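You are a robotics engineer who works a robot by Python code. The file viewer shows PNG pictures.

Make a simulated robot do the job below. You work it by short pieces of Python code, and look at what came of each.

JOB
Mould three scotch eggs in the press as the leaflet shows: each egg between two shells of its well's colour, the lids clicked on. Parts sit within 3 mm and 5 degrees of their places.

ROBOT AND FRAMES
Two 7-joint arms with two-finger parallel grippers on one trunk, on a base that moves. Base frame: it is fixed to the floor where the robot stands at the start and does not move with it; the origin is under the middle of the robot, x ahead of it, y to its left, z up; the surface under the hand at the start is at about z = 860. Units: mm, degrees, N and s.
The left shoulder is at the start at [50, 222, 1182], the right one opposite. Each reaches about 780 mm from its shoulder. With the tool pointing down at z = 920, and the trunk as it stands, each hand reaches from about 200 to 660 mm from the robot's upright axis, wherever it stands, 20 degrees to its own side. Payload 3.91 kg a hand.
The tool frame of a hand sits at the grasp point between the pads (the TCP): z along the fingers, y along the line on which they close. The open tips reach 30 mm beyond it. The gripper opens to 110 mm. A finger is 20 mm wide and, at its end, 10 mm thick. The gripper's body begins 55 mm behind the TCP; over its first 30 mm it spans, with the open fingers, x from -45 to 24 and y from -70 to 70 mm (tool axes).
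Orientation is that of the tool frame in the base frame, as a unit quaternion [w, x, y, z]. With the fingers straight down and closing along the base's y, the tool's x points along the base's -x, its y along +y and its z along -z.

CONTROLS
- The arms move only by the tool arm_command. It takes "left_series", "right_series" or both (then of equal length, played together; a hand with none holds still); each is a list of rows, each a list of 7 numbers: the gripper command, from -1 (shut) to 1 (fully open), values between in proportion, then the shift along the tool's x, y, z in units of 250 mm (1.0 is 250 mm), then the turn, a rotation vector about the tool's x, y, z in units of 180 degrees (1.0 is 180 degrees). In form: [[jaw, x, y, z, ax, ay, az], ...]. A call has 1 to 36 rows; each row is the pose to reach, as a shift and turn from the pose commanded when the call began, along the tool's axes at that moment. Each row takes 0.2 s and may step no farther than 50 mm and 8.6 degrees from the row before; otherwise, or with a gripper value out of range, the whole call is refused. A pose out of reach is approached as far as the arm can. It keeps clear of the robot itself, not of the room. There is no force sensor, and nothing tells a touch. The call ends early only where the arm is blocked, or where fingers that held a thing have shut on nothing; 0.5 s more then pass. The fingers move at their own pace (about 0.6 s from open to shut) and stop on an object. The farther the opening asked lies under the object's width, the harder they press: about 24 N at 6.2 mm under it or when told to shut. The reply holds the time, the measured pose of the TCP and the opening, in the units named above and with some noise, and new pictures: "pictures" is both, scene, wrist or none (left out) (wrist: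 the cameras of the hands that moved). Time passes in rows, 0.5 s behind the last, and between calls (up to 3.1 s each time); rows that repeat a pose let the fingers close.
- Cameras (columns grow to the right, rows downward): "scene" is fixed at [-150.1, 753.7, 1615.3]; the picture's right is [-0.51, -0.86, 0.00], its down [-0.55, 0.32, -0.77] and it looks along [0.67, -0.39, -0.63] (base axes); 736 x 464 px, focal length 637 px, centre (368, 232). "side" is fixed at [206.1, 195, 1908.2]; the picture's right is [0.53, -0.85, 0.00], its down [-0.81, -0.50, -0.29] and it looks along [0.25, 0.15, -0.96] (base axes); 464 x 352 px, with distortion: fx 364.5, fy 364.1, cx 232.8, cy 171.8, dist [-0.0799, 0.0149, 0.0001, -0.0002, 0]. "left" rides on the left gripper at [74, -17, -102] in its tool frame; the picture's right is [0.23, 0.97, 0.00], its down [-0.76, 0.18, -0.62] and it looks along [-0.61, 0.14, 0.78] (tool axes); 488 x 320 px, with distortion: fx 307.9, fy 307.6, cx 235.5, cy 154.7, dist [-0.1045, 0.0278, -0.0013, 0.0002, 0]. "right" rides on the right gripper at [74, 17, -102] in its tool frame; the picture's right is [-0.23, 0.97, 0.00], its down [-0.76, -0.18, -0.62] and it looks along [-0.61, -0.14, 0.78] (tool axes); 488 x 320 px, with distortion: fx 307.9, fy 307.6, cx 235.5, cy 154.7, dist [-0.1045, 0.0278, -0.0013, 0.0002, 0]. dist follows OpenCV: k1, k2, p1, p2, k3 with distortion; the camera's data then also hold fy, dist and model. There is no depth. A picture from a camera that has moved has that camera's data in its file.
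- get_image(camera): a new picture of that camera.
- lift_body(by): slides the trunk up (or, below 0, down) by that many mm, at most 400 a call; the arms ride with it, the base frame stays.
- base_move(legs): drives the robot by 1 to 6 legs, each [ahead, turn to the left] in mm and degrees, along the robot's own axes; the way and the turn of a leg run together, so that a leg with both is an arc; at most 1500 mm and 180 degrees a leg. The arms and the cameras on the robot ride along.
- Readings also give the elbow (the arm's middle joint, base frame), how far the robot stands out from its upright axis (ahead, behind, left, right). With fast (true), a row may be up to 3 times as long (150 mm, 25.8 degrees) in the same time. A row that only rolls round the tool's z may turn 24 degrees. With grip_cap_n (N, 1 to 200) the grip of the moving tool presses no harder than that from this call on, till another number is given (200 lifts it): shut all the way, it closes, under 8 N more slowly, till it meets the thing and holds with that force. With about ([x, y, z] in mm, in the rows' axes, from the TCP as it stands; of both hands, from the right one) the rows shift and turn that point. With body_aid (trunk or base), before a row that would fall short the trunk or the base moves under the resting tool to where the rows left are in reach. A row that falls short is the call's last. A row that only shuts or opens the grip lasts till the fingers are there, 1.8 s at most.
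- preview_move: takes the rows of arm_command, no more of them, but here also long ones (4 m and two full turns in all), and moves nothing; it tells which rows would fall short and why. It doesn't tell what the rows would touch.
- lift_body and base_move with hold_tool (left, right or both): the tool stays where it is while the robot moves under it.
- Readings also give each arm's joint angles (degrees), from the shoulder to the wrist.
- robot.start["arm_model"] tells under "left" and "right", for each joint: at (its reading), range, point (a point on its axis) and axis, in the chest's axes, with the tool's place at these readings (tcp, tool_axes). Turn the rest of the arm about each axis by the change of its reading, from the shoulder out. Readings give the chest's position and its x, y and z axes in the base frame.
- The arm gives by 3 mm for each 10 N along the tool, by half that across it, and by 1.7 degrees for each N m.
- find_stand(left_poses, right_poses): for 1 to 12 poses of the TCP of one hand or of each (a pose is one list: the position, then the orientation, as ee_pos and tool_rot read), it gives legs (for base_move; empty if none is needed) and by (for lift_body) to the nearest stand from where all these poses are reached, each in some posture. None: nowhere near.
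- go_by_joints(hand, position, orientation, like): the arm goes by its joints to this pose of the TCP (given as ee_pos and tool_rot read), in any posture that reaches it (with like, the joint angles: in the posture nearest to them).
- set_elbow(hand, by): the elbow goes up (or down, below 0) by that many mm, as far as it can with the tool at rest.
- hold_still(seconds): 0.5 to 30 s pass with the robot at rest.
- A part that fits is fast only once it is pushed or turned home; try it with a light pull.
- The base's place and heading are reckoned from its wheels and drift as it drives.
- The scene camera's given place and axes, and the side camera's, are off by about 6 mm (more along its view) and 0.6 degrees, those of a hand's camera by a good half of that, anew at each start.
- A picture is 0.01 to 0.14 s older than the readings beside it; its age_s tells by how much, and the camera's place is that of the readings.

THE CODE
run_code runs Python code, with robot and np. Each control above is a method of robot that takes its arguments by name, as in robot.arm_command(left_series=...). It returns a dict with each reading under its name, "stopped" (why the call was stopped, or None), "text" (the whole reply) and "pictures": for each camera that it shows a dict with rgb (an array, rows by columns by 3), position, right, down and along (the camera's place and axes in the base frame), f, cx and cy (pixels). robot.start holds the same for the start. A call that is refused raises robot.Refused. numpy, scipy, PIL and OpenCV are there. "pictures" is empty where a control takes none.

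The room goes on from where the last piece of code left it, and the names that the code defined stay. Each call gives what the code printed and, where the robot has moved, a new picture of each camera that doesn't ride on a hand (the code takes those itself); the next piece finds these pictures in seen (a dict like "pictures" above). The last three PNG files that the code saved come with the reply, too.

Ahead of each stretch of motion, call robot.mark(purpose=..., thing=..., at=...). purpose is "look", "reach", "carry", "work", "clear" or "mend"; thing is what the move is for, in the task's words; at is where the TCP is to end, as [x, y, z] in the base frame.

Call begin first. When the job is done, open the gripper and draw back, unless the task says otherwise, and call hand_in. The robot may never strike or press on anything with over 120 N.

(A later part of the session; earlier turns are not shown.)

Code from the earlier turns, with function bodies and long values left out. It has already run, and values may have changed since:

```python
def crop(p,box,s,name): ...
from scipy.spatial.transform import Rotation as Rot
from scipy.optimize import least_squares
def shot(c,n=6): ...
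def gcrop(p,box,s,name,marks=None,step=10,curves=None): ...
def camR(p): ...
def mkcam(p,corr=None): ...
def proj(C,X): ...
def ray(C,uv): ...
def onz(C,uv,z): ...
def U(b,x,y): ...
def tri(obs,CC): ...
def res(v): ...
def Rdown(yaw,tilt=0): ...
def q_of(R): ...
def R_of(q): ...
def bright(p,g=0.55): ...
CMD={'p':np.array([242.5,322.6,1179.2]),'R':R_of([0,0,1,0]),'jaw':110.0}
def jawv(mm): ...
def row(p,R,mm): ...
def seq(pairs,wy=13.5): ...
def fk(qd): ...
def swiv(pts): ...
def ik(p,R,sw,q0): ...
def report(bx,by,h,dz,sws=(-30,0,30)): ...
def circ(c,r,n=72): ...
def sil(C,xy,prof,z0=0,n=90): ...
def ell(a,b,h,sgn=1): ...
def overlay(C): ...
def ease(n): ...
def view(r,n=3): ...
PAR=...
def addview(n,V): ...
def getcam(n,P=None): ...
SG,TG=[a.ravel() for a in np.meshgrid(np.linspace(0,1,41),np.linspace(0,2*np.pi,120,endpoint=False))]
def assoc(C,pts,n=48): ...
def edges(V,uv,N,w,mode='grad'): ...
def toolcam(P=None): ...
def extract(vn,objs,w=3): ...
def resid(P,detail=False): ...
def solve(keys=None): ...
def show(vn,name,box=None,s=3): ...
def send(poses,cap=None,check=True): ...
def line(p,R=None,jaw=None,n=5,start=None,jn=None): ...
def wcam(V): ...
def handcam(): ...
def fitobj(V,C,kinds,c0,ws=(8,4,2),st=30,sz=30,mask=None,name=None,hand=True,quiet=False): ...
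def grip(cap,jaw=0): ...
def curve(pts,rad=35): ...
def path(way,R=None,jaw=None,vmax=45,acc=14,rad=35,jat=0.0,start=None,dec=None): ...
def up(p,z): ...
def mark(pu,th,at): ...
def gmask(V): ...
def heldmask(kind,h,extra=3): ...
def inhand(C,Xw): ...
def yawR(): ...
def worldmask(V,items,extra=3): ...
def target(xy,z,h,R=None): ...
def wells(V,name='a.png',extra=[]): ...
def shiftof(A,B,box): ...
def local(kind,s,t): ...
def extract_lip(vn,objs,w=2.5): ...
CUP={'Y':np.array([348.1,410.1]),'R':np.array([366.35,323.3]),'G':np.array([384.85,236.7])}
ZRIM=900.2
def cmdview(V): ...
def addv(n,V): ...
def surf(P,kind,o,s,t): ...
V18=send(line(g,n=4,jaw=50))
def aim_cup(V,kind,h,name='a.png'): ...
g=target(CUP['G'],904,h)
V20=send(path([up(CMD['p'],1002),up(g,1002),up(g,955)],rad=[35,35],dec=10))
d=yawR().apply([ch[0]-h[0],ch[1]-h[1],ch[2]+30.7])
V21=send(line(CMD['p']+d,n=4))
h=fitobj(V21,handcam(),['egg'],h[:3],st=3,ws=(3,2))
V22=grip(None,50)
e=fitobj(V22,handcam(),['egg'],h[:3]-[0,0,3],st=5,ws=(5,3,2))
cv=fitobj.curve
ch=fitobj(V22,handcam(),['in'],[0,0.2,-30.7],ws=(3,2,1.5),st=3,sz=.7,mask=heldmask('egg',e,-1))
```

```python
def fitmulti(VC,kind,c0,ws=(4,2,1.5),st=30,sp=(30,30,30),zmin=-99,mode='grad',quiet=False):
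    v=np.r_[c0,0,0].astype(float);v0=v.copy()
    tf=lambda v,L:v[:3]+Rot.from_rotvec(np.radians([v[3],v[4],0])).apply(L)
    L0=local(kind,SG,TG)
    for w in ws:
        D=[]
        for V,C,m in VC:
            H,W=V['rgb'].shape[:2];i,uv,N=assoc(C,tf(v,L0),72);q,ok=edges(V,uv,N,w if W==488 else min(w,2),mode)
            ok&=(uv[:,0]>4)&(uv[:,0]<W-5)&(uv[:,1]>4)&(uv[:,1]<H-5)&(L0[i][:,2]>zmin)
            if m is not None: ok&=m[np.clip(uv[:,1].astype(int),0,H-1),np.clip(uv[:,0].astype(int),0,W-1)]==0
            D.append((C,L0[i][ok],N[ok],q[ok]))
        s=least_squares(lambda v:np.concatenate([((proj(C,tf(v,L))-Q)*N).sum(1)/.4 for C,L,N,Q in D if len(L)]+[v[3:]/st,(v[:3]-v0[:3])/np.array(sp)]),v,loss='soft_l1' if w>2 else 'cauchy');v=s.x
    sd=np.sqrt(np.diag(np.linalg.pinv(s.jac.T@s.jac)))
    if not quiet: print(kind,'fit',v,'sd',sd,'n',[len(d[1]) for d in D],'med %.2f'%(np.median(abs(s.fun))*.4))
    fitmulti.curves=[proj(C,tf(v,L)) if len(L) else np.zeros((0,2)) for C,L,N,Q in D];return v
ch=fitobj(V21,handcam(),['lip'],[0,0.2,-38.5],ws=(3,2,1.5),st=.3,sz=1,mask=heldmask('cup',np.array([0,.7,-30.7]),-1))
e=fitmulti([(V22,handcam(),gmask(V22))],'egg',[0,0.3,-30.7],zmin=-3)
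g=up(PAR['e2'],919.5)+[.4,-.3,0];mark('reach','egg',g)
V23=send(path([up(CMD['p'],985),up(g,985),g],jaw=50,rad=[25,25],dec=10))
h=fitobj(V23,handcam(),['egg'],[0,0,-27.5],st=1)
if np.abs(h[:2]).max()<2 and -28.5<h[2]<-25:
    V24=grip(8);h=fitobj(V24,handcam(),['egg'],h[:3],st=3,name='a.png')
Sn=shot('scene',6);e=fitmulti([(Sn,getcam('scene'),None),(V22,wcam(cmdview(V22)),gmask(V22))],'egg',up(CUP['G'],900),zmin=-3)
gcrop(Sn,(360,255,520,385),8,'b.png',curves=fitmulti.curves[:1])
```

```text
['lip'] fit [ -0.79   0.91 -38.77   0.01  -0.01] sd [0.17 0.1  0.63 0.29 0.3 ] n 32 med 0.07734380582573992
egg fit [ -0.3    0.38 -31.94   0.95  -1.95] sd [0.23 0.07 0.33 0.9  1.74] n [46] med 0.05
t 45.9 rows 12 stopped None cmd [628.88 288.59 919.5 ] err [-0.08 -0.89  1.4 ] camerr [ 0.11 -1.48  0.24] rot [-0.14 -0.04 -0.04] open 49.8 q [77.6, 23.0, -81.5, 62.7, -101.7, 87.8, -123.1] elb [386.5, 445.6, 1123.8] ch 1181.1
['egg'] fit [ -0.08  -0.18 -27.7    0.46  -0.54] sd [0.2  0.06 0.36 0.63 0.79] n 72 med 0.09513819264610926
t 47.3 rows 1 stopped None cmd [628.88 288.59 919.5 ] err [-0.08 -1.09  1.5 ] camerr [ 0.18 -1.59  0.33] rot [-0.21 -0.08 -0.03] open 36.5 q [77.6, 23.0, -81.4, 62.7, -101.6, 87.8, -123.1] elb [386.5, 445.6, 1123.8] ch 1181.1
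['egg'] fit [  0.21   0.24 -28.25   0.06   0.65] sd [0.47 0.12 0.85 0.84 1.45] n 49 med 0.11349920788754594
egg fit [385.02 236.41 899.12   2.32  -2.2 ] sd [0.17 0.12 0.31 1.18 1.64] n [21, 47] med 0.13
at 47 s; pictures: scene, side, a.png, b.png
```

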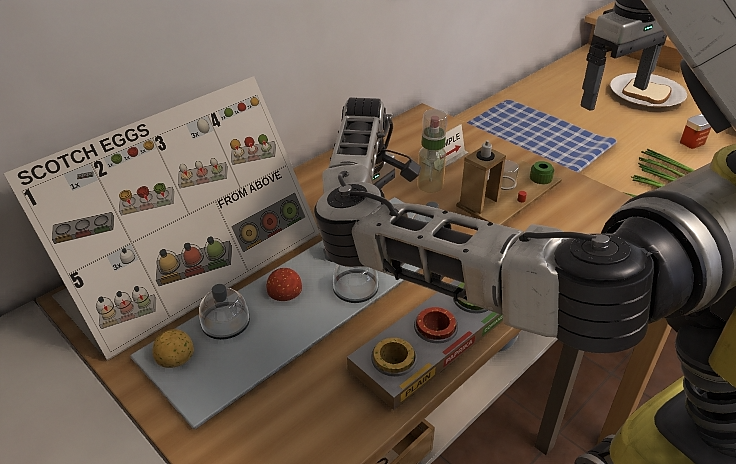

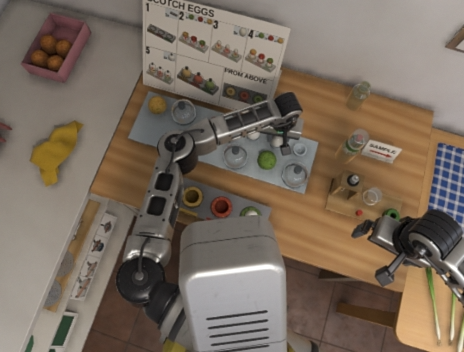

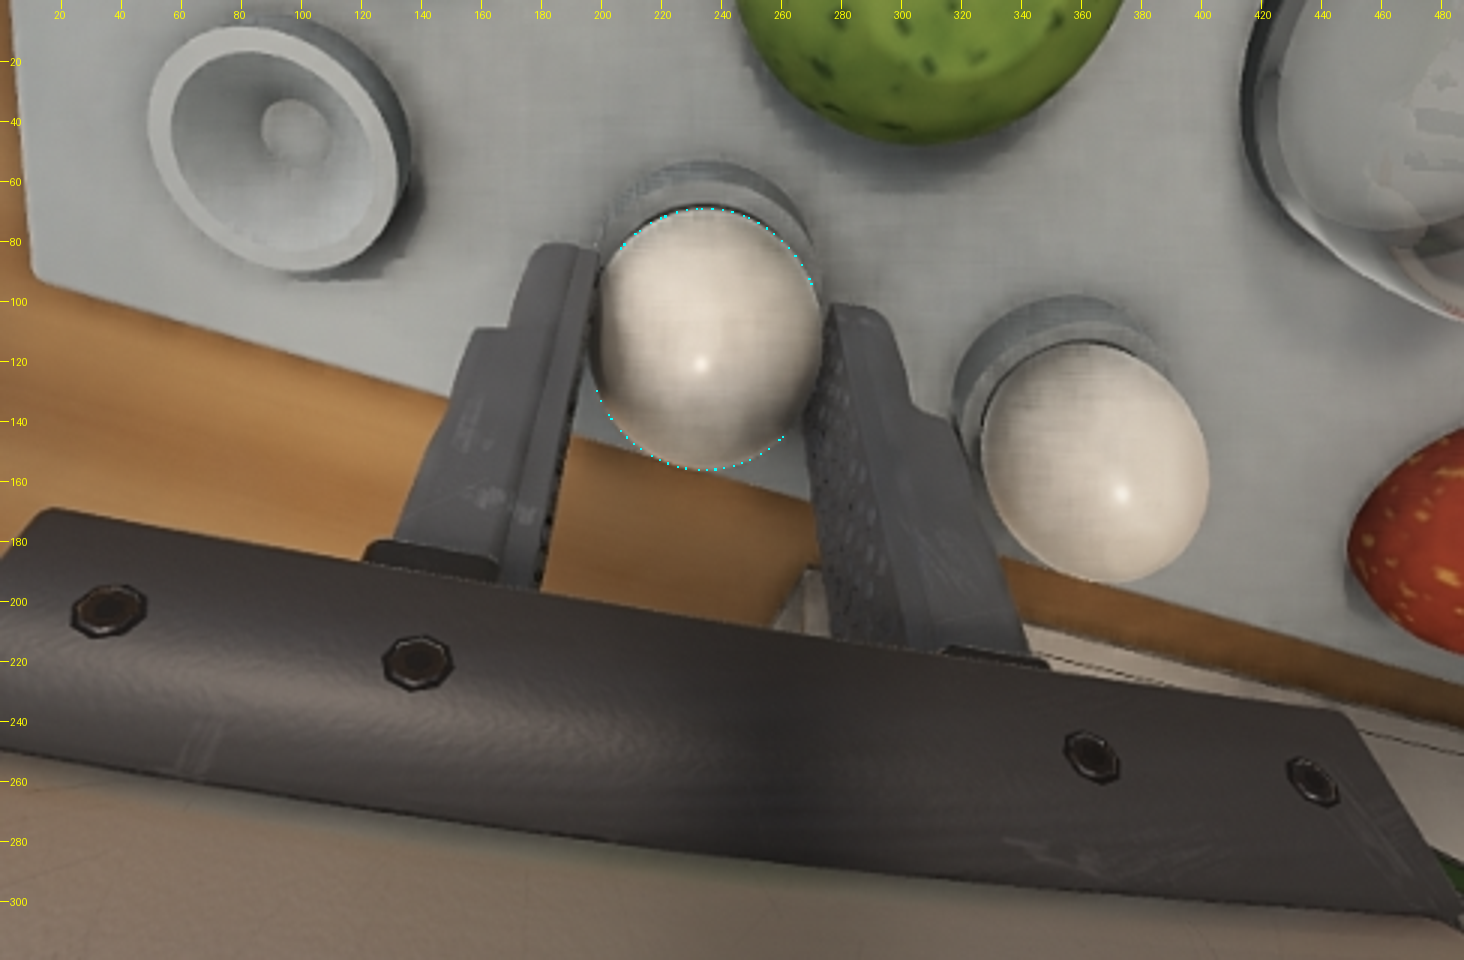

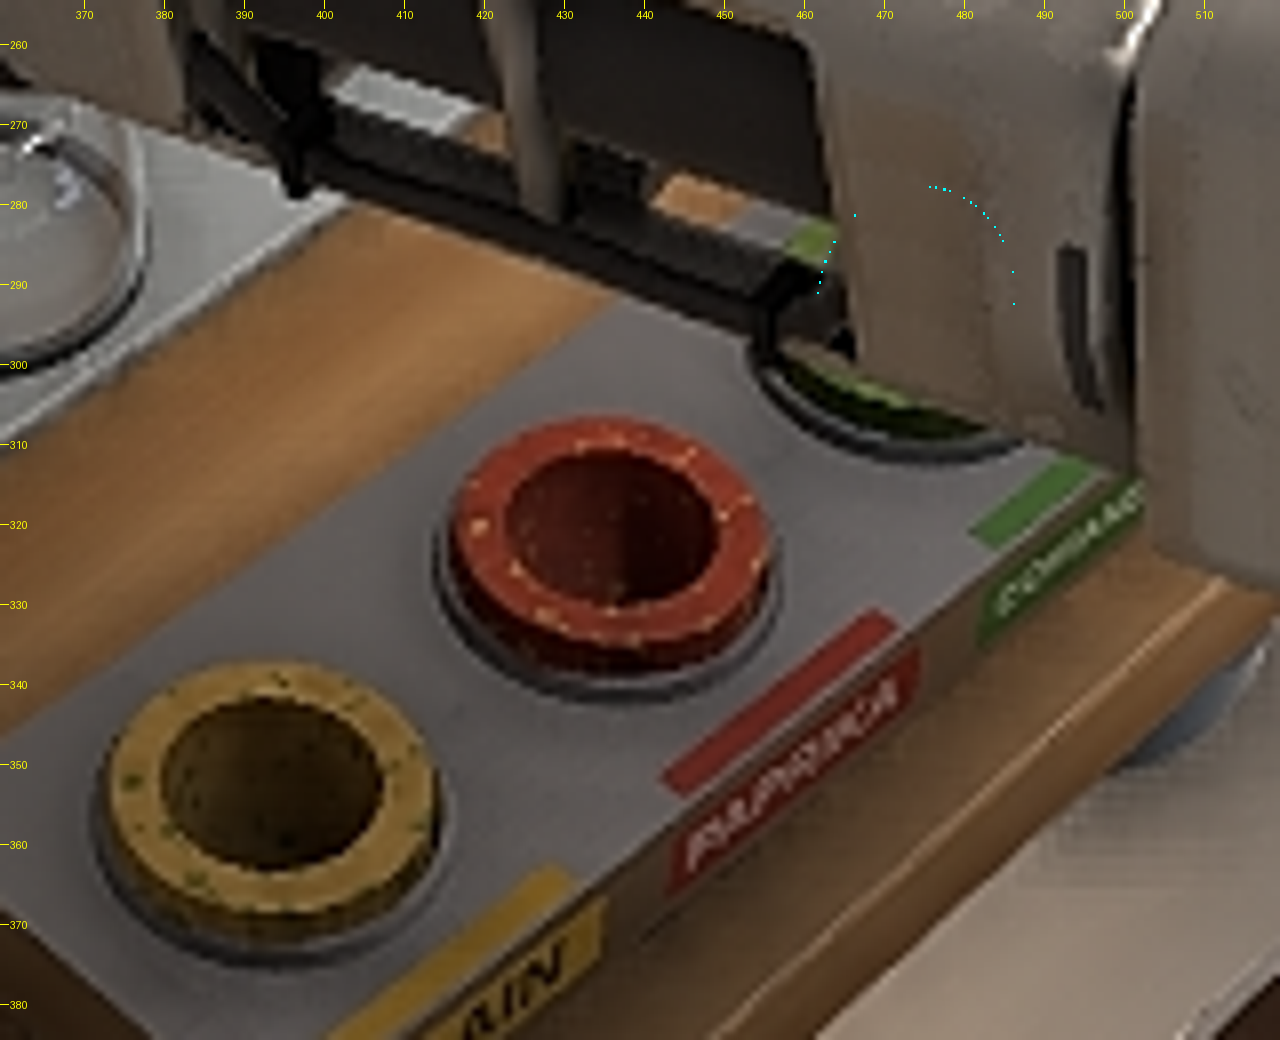

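```python
def place_egg(k,h,zc):
    g=target(CUP[k],903,h);mark('carry','egg',g)
    Va=send(path([up(CMD['p'],zc),up(g,zc),up(g,956)],rad=[30,min(35,zc-956)],dec=10))
    h=fitobj(Va,handcam(),['egg'],h[:3],st=3,ws=(3,2),sz=.7)
    ch,wh=aim_cup(Va,'egg',h)
    d=yawR().apply([ch[0]-h[0]-.3,ch[1]-h[1]+.3,ch[2]+30.6]);print(d)
    assert np.abs(d[:2]).max()<2 and -27<d[2]<-23 and np.abs(h[3:]).max()<3 and Va['open']>34
    Vb=send(line(CMD['p']+d,n=4))
    mark('clear','egg',CMD['p'])
    Vc=grip(None,50)
    fitobj(Vc,handcam(),['lip'],[0,0.2,-38.5],ws=(3,2,1.5),st=.3,sz=1,mask=heldmask('cup',np.array([0,.3,-30.7]),-1));cv=fitobj.curve
    e=fitmulti([(Vc,handcam(),gmask(Vc))],'egg',[0,0.3,-30.7],zmin=-3)
    gcrop(bright(Vc,.8),(0,0,488,240),3,'b.png',curves=[cv]+fitmulti.curves)
    return Va,Vb,Vc
V25,V26,V27=place_egg('R',np.array([0,.25,-27.8]),985)
```

```text
t 50.2 rows 12 stopped None cmd [366.44 323.07 956.  ] err [0.06 0.33 0.4 ] camerr [-0.39 -0.27  0.76] rot [ 0.03  0.06 -0.07] open 36.4 q [73.0, 60.2, -80.4, 136.4, -99.4, 92.6, -87.0] elb [263.5, 593.7, 1135.5] ch 1181.2
['egg'] fit [  0.03   0.23 -27.98  -0.9   -0.01] sd [0.29 0.1  0.52 0.8  0.96] n 48 med 0.08595698384331495
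['in'] fit [  0.43  -0.88 -56.05  -0.03  -0.02] sd [0.23 0.09 0.68 0.3  0.3 ] n 34 med 0.05072212205758893
['lip'] fit [  0.09  -0.22 -63.58   0.04   0.01] sd [0.14 0.09 0.56 0.3  0.3 ] n 40 med 0.07371804772384709
[  0.37  -0.72 -25.45]
t 51.3 rows 4 stopped None cmd [366.8  322.34 930.55] err [-0.4  -0.54  0.75] camerr [ 0.22 -0.97  0.62] rot [ 0.04 -0.13 -0.01] open 36.7 q [69.7, 59.8, -82.6, 135.3, -104.3, 90.1, -87.3] elb [261.4, 590.0, 1125.7] ch 1181.3
t 51.8 rows 1 stopped None cmd [366.8  322.34 930.55] err [-0.4  -0.54  0.75] camerr [ 0.2  -0.99  0.66] rot [ 0.02 -0.18  0.01] open 49.7 q [69.7, 59.8, -82.6, 135.3, -104.4, 90.0, -87.3] elb [261.4, 590.0, 1125.7] ch 1181.3
['lip'] fit [ -0.46   1.   -38.66  -0.04   0.  ] sd [0.18 0.11 0.64 0.3  0.3 ] n 31 med 0.05598166024773249
egg fit [ -0.05   0.07 -32.03  -0.33  -0.46] sd [0.26 0.09 0.34 0.99 2.  ] n [45] med 0.07
at 52 s; pictures: scene, side, a.png, b.png
```

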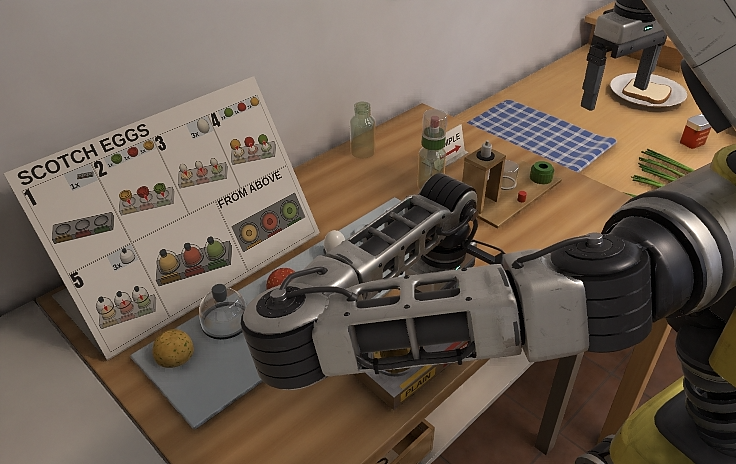

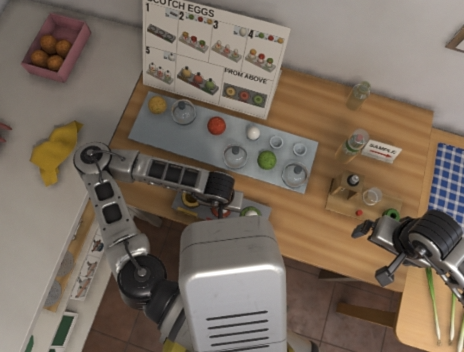

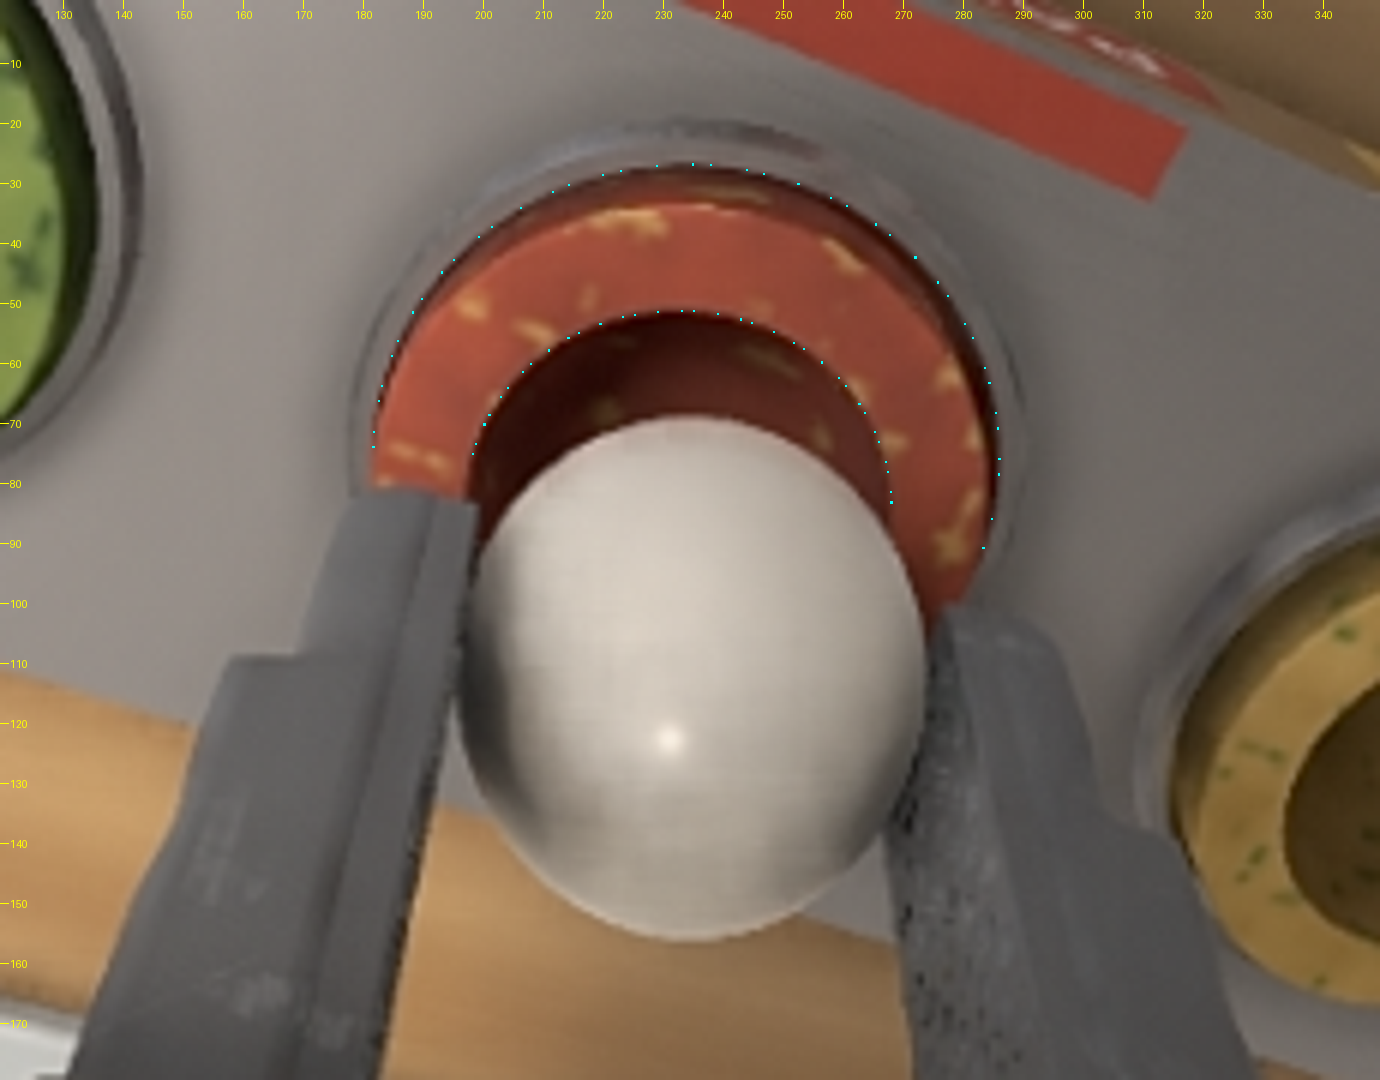

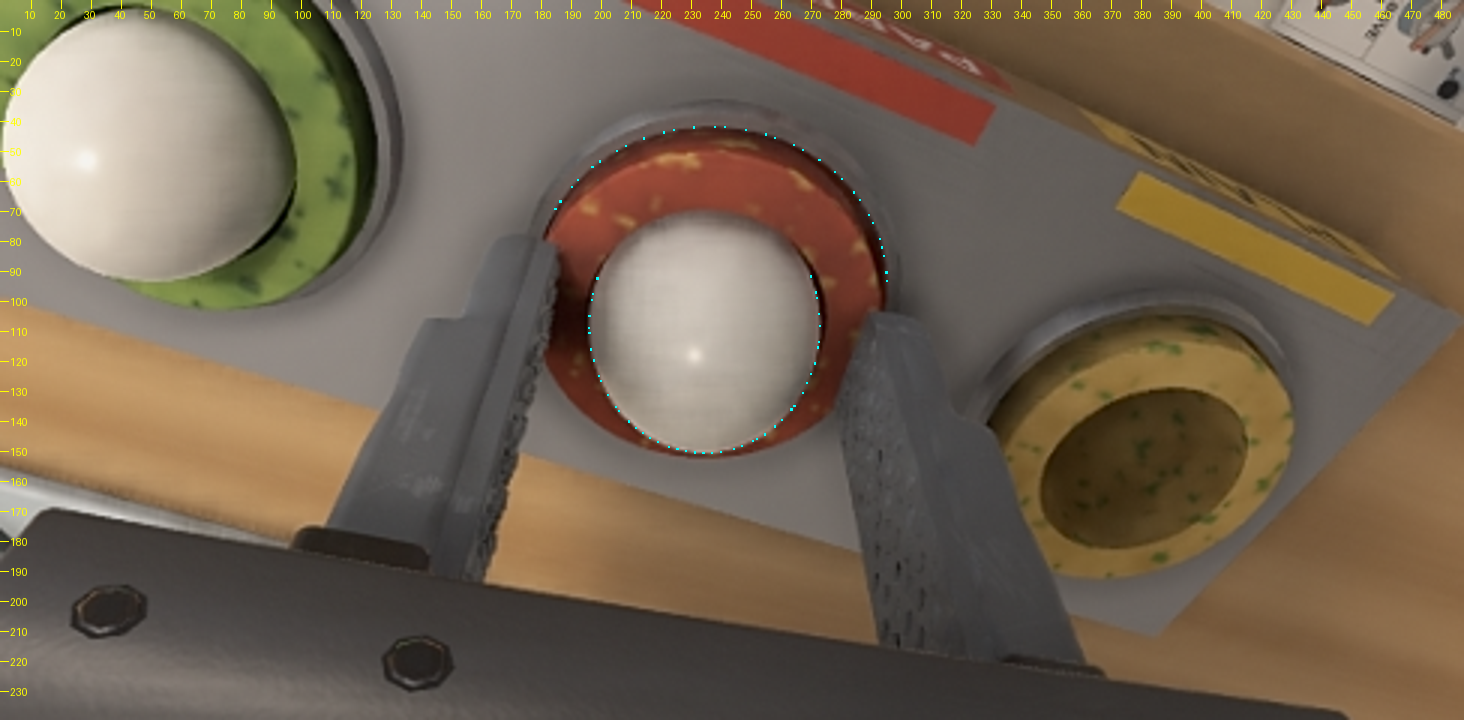

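```python
g=up(PAR['e1'],919.5)+[.4,-.6,0];mark('reach','egg',g)
V28=send(path([up(CMD['p'],988),up(g,988),g],jaw=50,rad=[25,28],dec=10))
h=fitobj(V28,handcam(),['egg'],[0,0,-27.5],st=1)
assert np.abs(h[:2]).max()<2 and -28.7<h[2]<-25
V29=grip(8);h=fitobj(V29,handcam(),['egg'],h[:3],st=3,sz=.5,name='c.png')
assert V29['open']>34
V30,V31,V32=place_egg('Y',h,1004)
```

```text
t 54.6 rows 12 stopped None cmd [611.96 361.08 919.5 ] err [-0.16  0.42  0.4 ] camerr [-0.08 -0.53  0.72] rot [ 0.01 -0.01 -0.08] open 49.7 q [76.7, 34.4, -80.9, 69.9, -100.8, 87.6, -127.3] elb [360.0, 502.0, 1125.9] ch 1181.6
['egg'] fit [ -0.36   0.94 -27.76   0.03  -0.33] sd [0.19 0.07 0.33 0.56 0.68] n 72 med 0.09305996036945946
t 55.8 rows 1 stopped None cmd [611.96 361.08 919.5 ] err [-0.26  0.72  0.3 ] camerr [-0.2  -0.22  0.66] rot [ 0.07 -0.   -0.08] open 36.6 q [76.7, 34.4, -81.0, 70.0, -100.9, 87.7, -127.3] elb [358.8, 497.2, 1124.5] ch 1181.6
['egg'] fit [ -0.16   0.24 -27.88   1.25   0.13] sd [0.25 0.1  0.45 0.9  0.91] n 48 med 0.10207890912618774
t 58.7 rows 13 stopped None cmd [348.33 409.93 956.  ] err [-0.73  0.47 -0.4 ] camerr [ 0.98  1.18 -0.08] rot [ 0.13 -0.02 -0.12] open 36.6 q [69.2, 81.6, -77.2, 138.2, -97.8, 87.2, -105.7] elb [164.8, 635.1, 1162.4] ch 1181.6
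['egg'] fit [ -0.12   0.26 -27.96   0.96   0.69] sd [0.3  0.11 0.53 0.82 1.01] n 48 med 0.0773608912494262
['in'] fit [  0.62  -0.29 -55.88  -0.04  -0.01] sd [0.2  0.09 0.6  0.3  0.3 ] n 34 med 0.056796236552211984
['lip'] fit [  0.46  -1.21 -63.69  -0.09  -0.01] sd [0.15 0.09 0.45 0.34 0.3 ] n 35 med 0.14160605903373794
[  0.49  -0.08 -25.28]
t 59.8 rows 4 stopped None cmd [348.83 409.85 930.72] err [ 1.07 -1.15  0.88] camerr [-0.06 -2.12  0.93] rot [ 0.07 -0.   -0.1 ] open 36.6 q [65.8, 80.7, -79.4, 137.1, -102.5, 83.8, -105.5] elb [167.8, 631.1, 1156.1] ch 1181.7
t 60.4 rows 1 stopped None cmd [348.83 409.85 930.72] err [ 1.17 -1.15  0.88] camerr [-0.01 -2.1   0.93] rot [ 0.03 -0.03 -0.1 ] open 49.8 q [65.8, 80.7, -79.4, 137.1, -102.5, 83.8, -105.5] elb [167.8, 631.1, 1156.1] ch 1181.6
['lip'] fit [  0.03  -0.02 -40.78  -0.07  -0.02] sd [0.31 0.11 1.08 0.32 0.3 ] n 32 med 0.12999475920163067
egg fit [ -0.58   0.75 -31.7    0.52  -1.04] sd [0.25 0.08 0.34 0.92 1.92] n [45] med 0.07
at 60 s; pictures: scene, side, c.png, a.png, b.png
```

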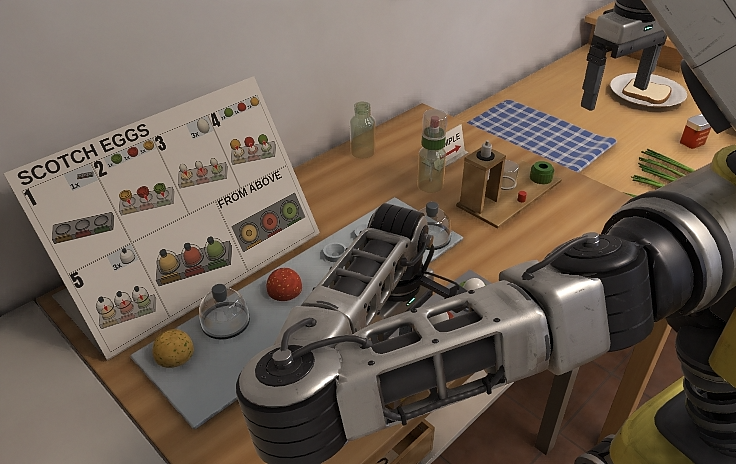

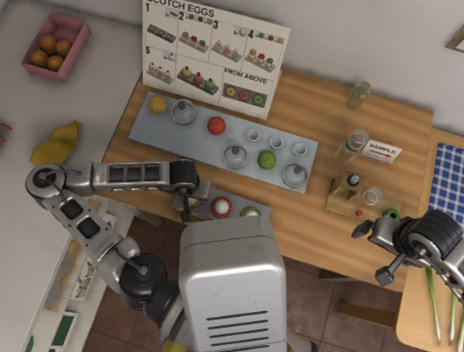

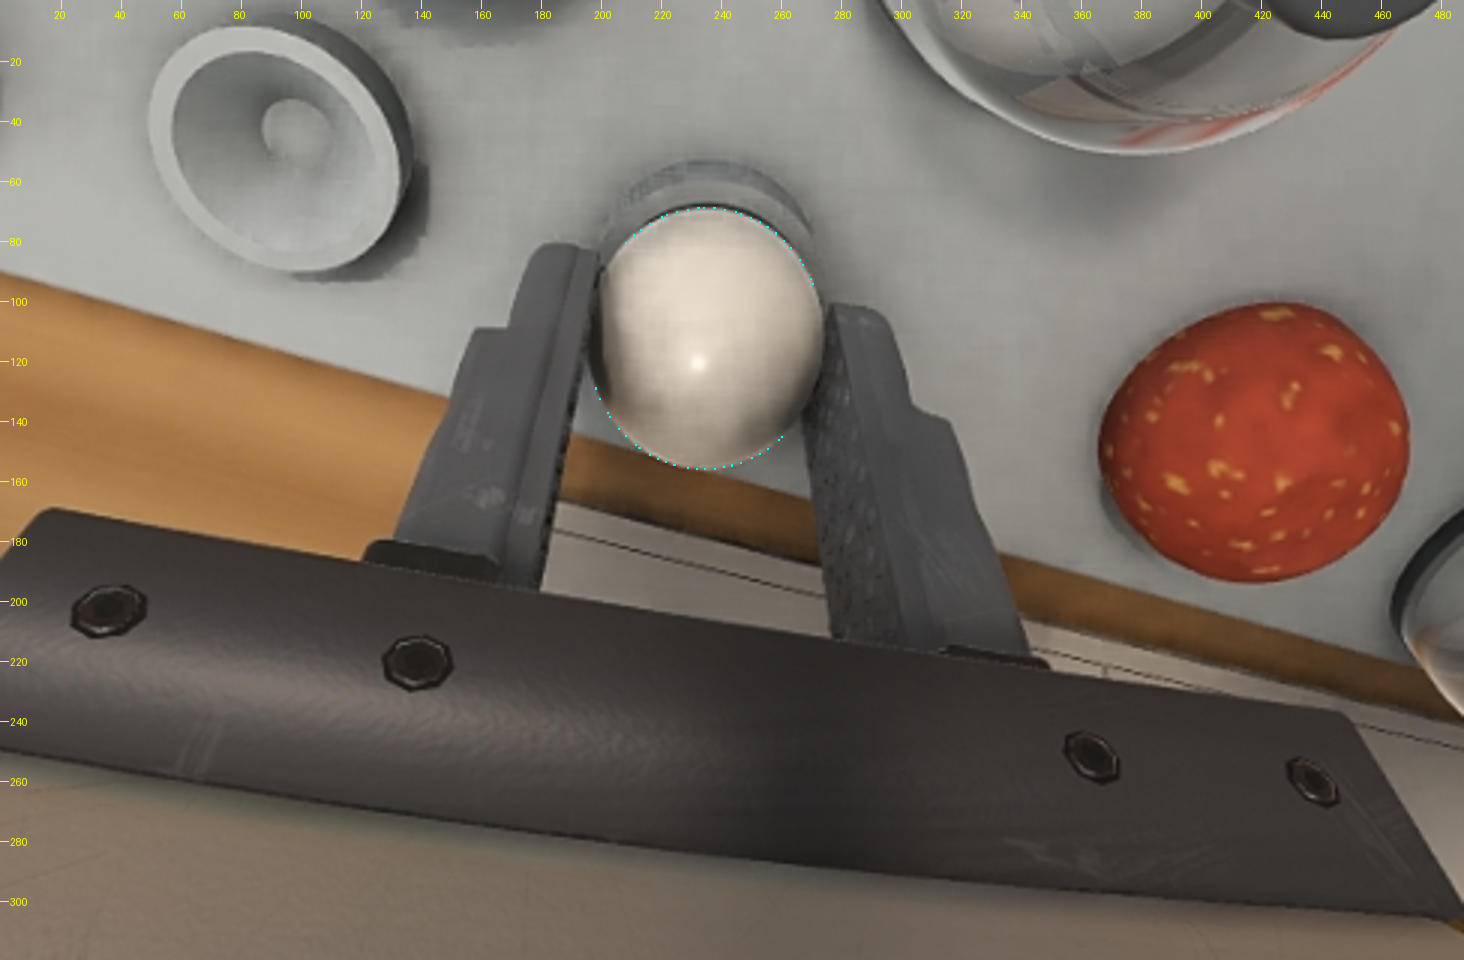

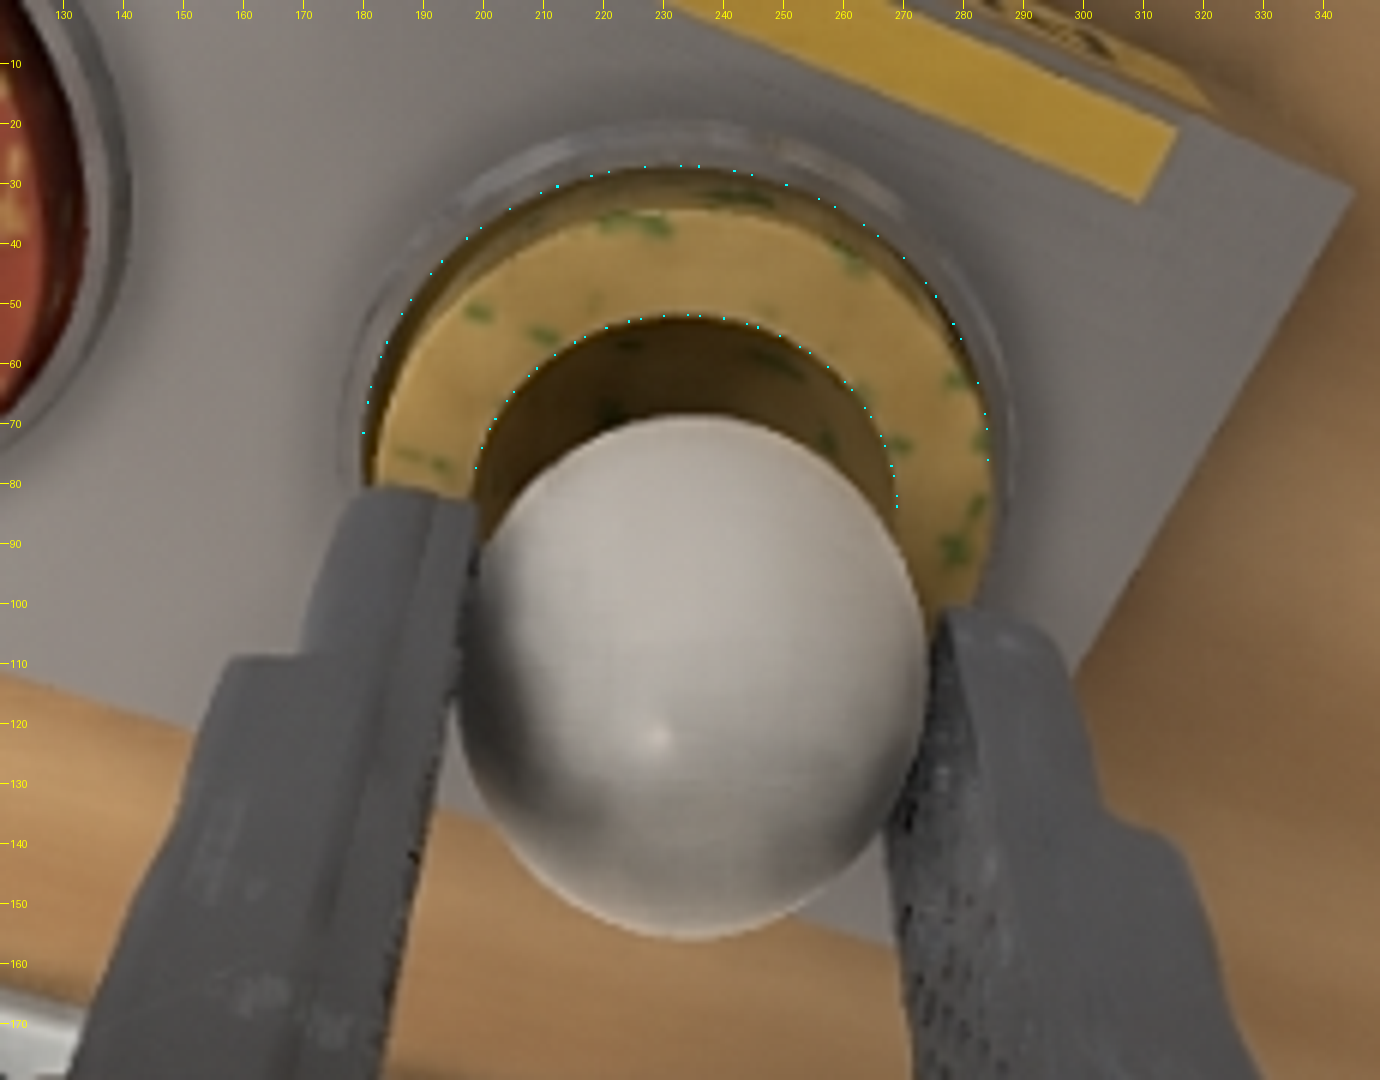

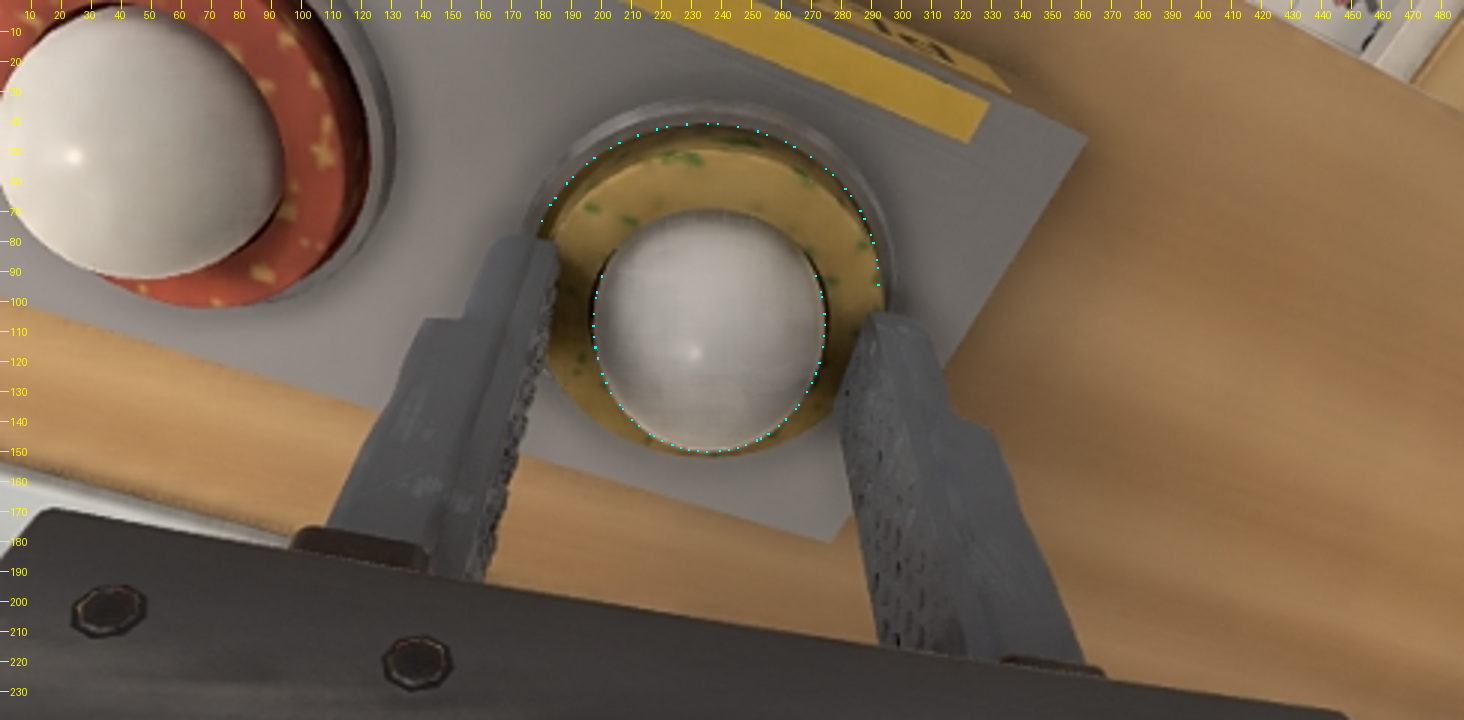

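```python
addv('v28',V28);extract('v28',['e1','dR'],3);c,SD=solve()
for k in ['zt','dome','dY','dR','dG','k1','k2','k3','zk']: print(k,PAR[k],SD[k])
g=up(PAR['dY'],898.3);mark('reach','yellow upper shell',g)
V33=send(path([up(CMD['p'],980),up(g,980),g],R=Rdown(42),jaw=72,rad=[22,35],dec=10))
h=fitobj(V33,handcam(),['dome'],[0,0,-31.7],st=1,name='a.png')
Sn=shot('scene',6);cv=[]
for k,V in(('Y',V32),('R',V27),('G',V22)):
    fitmulti([(Sn,getcam('scene'),None),(V,wcam(cmdview(V)),gmask(V))],'egg',up(CUP[k],900),zmin=-3);cv.append(fitmulti.curves[0])
gcrop(Sn,(360,255,520,385),8,'b.png',curves=cv)
```

```text
zt [866.58] [0.72]
dome [28.78 35.5   3.02 34.84] [0.09 0.34 0.12 2.21]
dY [541.58 673.87] [0.57 0.53]
dR [579.98 475.08] [0.49 0.41]
dG [564.   285.45] [0.52 0.39]
k1 [551.11 556.92] [0.6  0.44]
k2 [523.09 372.13] [0.58 0.41]
k3 [565.97 191.75] [0.75 0.56]
zk [936.99] [0.8]
t 63.5 rows 14 stopped None cmd [541.58 673.87 898.3 ] err [ 0.12  1.43 -0.7 ] camerr [-0.07  0.13  0.  ] rot [-0.38 -0.15 -0.37] open 71.5 q [71.0, 58.7, -75.8, 48.0, -95.7, 81.9, -151.9] elb [269.4, 588.8, 1131.7] ch 1181.4
['dome'] fit [  0.39   0.02 -31.34   0.57  -0.14] sd [0.15 0.16 0.15 1.11 0.89] n 71 med 0.15042570457704166
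egg fit [348.35 410.2  898.65   1.22  -1.58] sd [0.17 0.12 0.28 1.13 1.43] n [19, 47] med 0.12
egg fit [366.91 322.22 898.26   0.58  -0.67] sd [0.19 0.13 0.3  1.17 1.57] n [21, 47] med 0.12
egg fit [385.14 236.46 898.72   2.2   -2.46] sd [0.17 0.12 0.25 1.06 1.44] n [19, 47] med 0.09
at 64 s; pictures: scene, side, a.png, b.png
```

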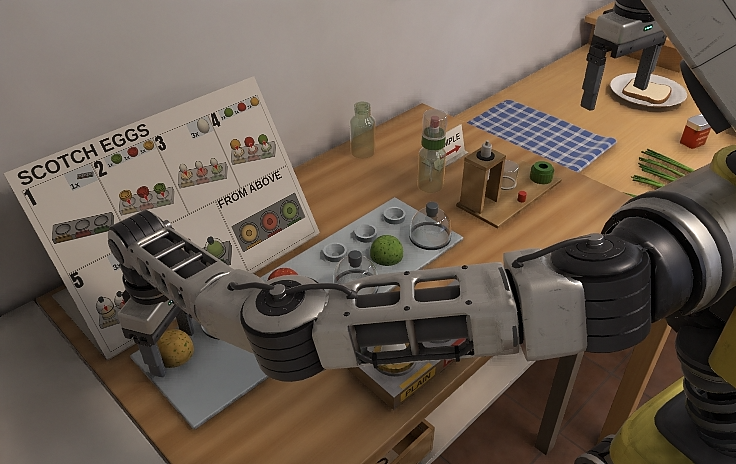

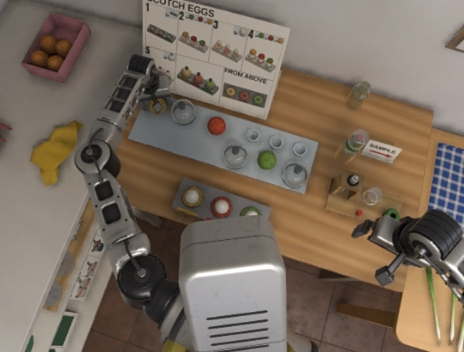

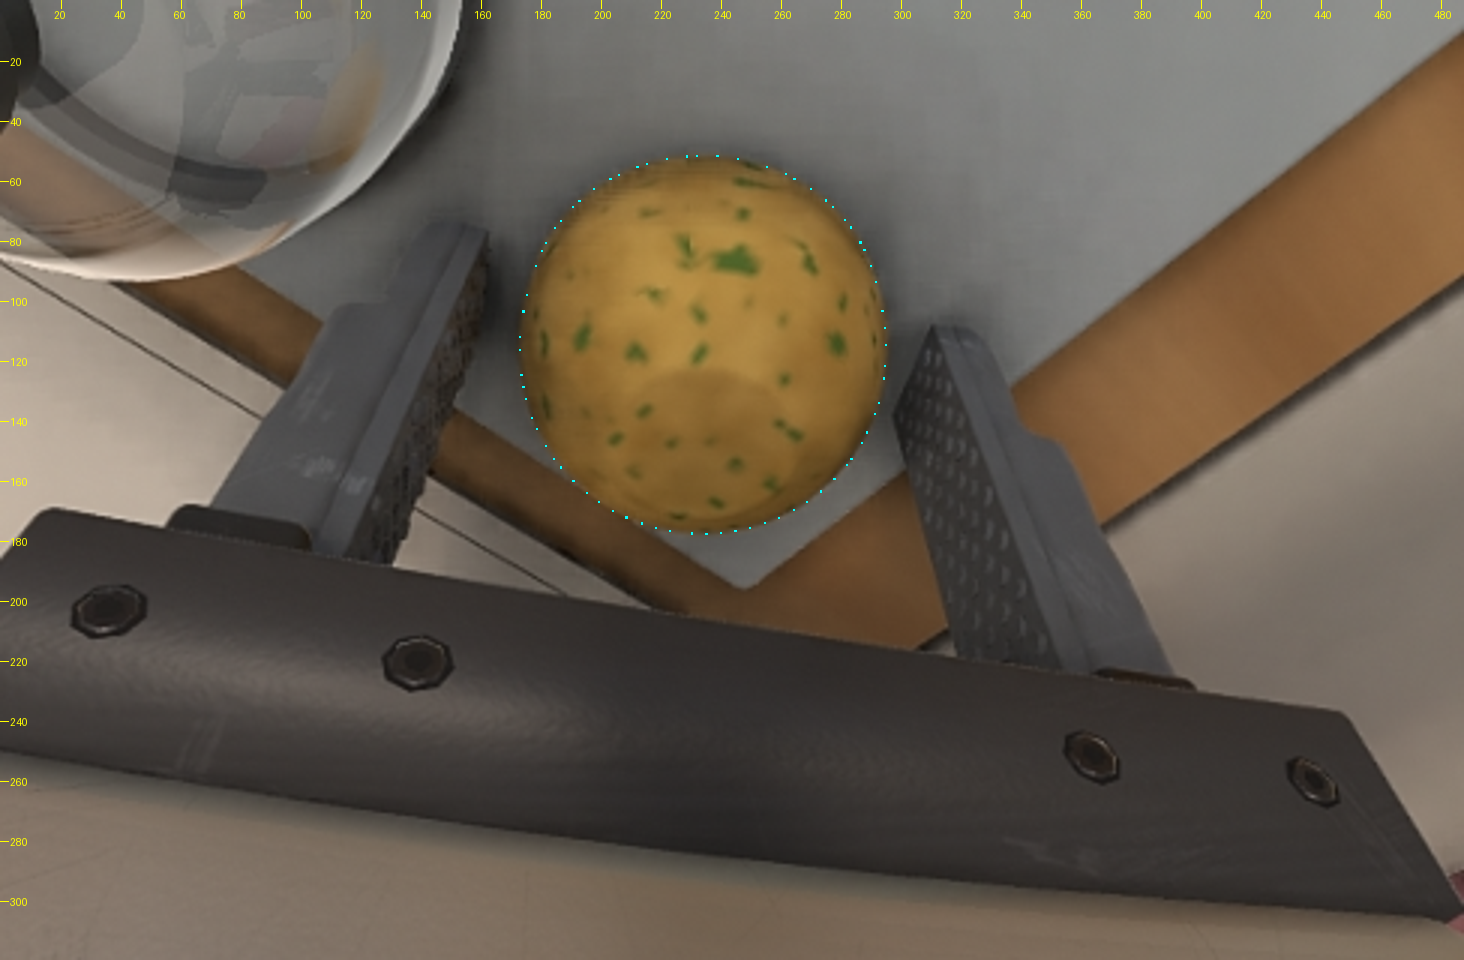

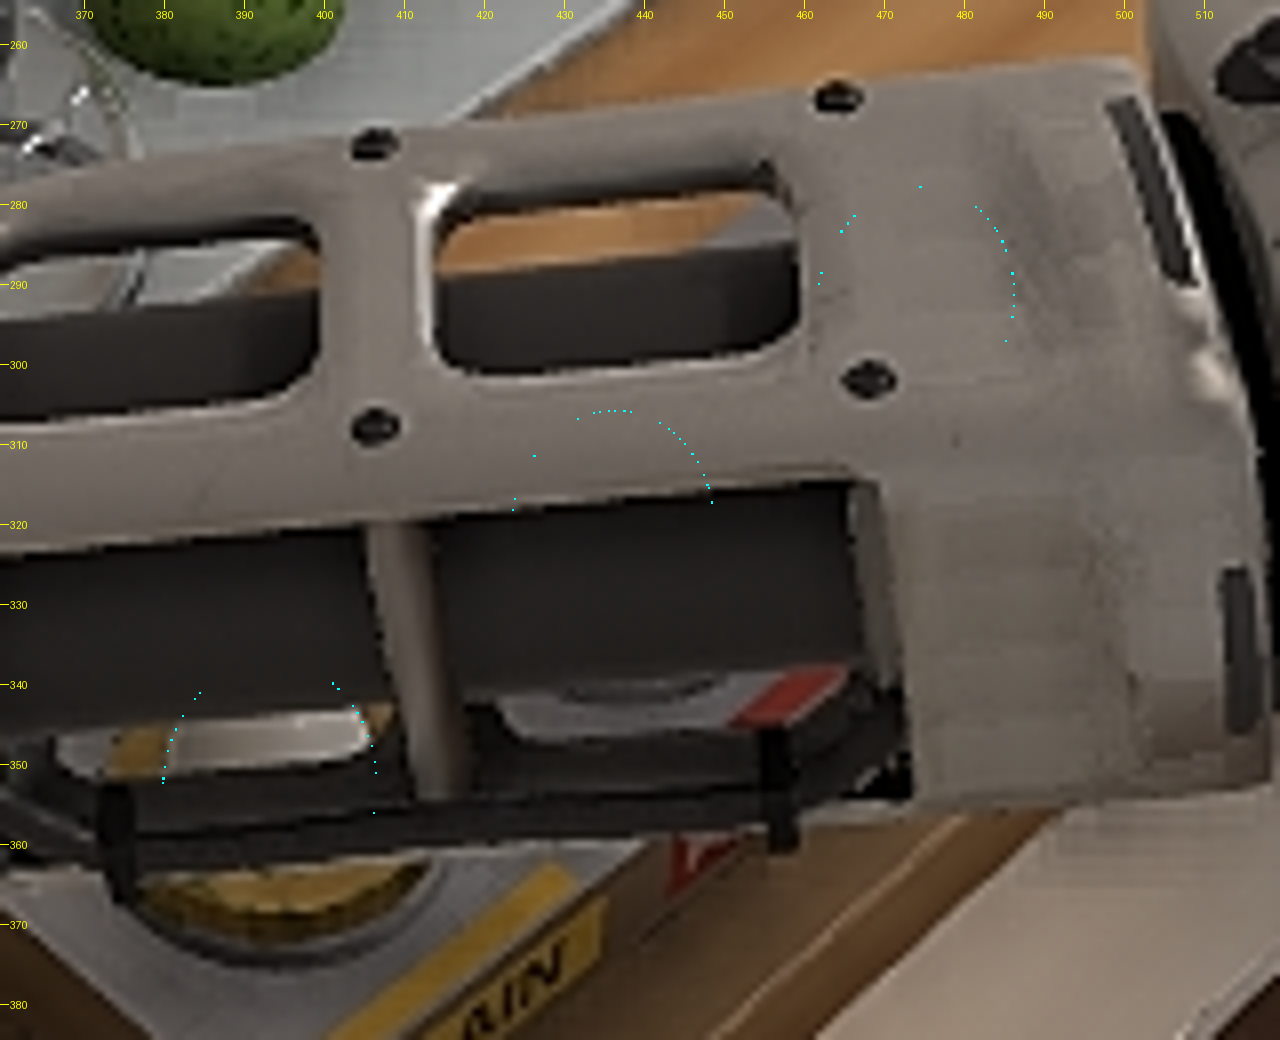

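```python
for k,Vs in(('G',(V22,V27)),('R',(V27,V32))):
    fitmulti([(V,wcam(cmdview(V)),gmask(V)) for V in Vs],'egg',up(CUP[k],899),zmin=-2)
    fitmulti([(V,wcam(cmdview(V)),gmask(V)) for V in Vs[1:]],'egg',up(CUP[k],899),zmin=-2,sp=(1,1,1))
V34=grip(10);h=fitobj(V34,handcam(),['dome'],h[:3],st=3,ws=(3,2));assert 54<V34['open']<59
Rn=Rdown(20);g=target(CUP['Y'],ZRIM,h,Rn);mark('carry','yellow upper shell',g)
V35=send(path([up(CMD['p'],982),up(g,982),up(g,962)],R=Rn,rad=[30,20],dec=10))
h=fitobj(V35,handcam(),['dome'],h[:3],st=3,ws=(3,2));cv=fitobj.curve
wh=fitobj(V35,handcam(),['lip'],[0.3,-.7,892.4-CMD['p'][2]],ws=(3,2,1.5),st=.3,sz=.5,mask=heldmask('dome',h,2))
gcrop(bright(V35,.8),(120,0,350,190),6,'a.png',curves=[cv,fitobj.curve])
```

```text
egg fit [385.35 236.48 897.83  -1.45  -1.27] sd [0.11 0.07 0.13 0.95 1.26] n [43, 32] med 0.15
egg fit [384.82 236.79 898.19  -0.71  -0.79] sd [0.29 0.18 0.29 1.28 1.83] n [34] med 0.07
egg fit [367.72 322.81 897.36   1.91  -1.11] sd [0.16 0.1  0.15 1.07 1.73] n [42, 29] med 0.19
egg fit [367.1  323.1  898.33  -0.86  -0.77] sd [0.31 0.19 0.3  1.42 2.09] n [30] med 0.06
t 64.7 rows 1 stopped None cmd [541.58 673.87 898.3 ] err [ 0.02  1.43 -0.7 ] camerr [-0.14  0.17 -0.06] rot [-0.35 -0.16 -0.38] open 57.4 q [71.0, 58.7, -75.8, 48.1, -95.7, 81.9, -151.8] elb [269.4, 588.8, 1131.7] ch 1181.4
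['dome'] fit [  0.49   0.29 -31.29   0.84  -0.07] sd [0.23 0.22 0.18 1.77 1.61] n 51 med 0.1698779064805393
t 67.7 rows 13 stopped None cmd [347.74 409.66 962.  ] err [ 0.26 -1.26  1.4 ] camerr [-0.46 -1.25 -0.32] rot [-0.24  0.03  0.21] open 57.4 q [72.6, 81.8, -79.1, 138.5, -96.2, 87.4, -105.5] elb [164.1, 632.5, 1168.9] ch 1181.7
['dome'] fit [  0.45   0.35 -31.5    0.92   0.06] sd [0.25 0.22 0.2  1.72 1.89] n 49 med 0.18001244137370004
['lip'] fit [  2.09   0.14 -73.86  -0.06  -0.04] sd [0.32 0.1  1.15 0.31 0.31] n 36 med 0.1877432957307827
at 68 s; pictures: scene, side, a.png
```

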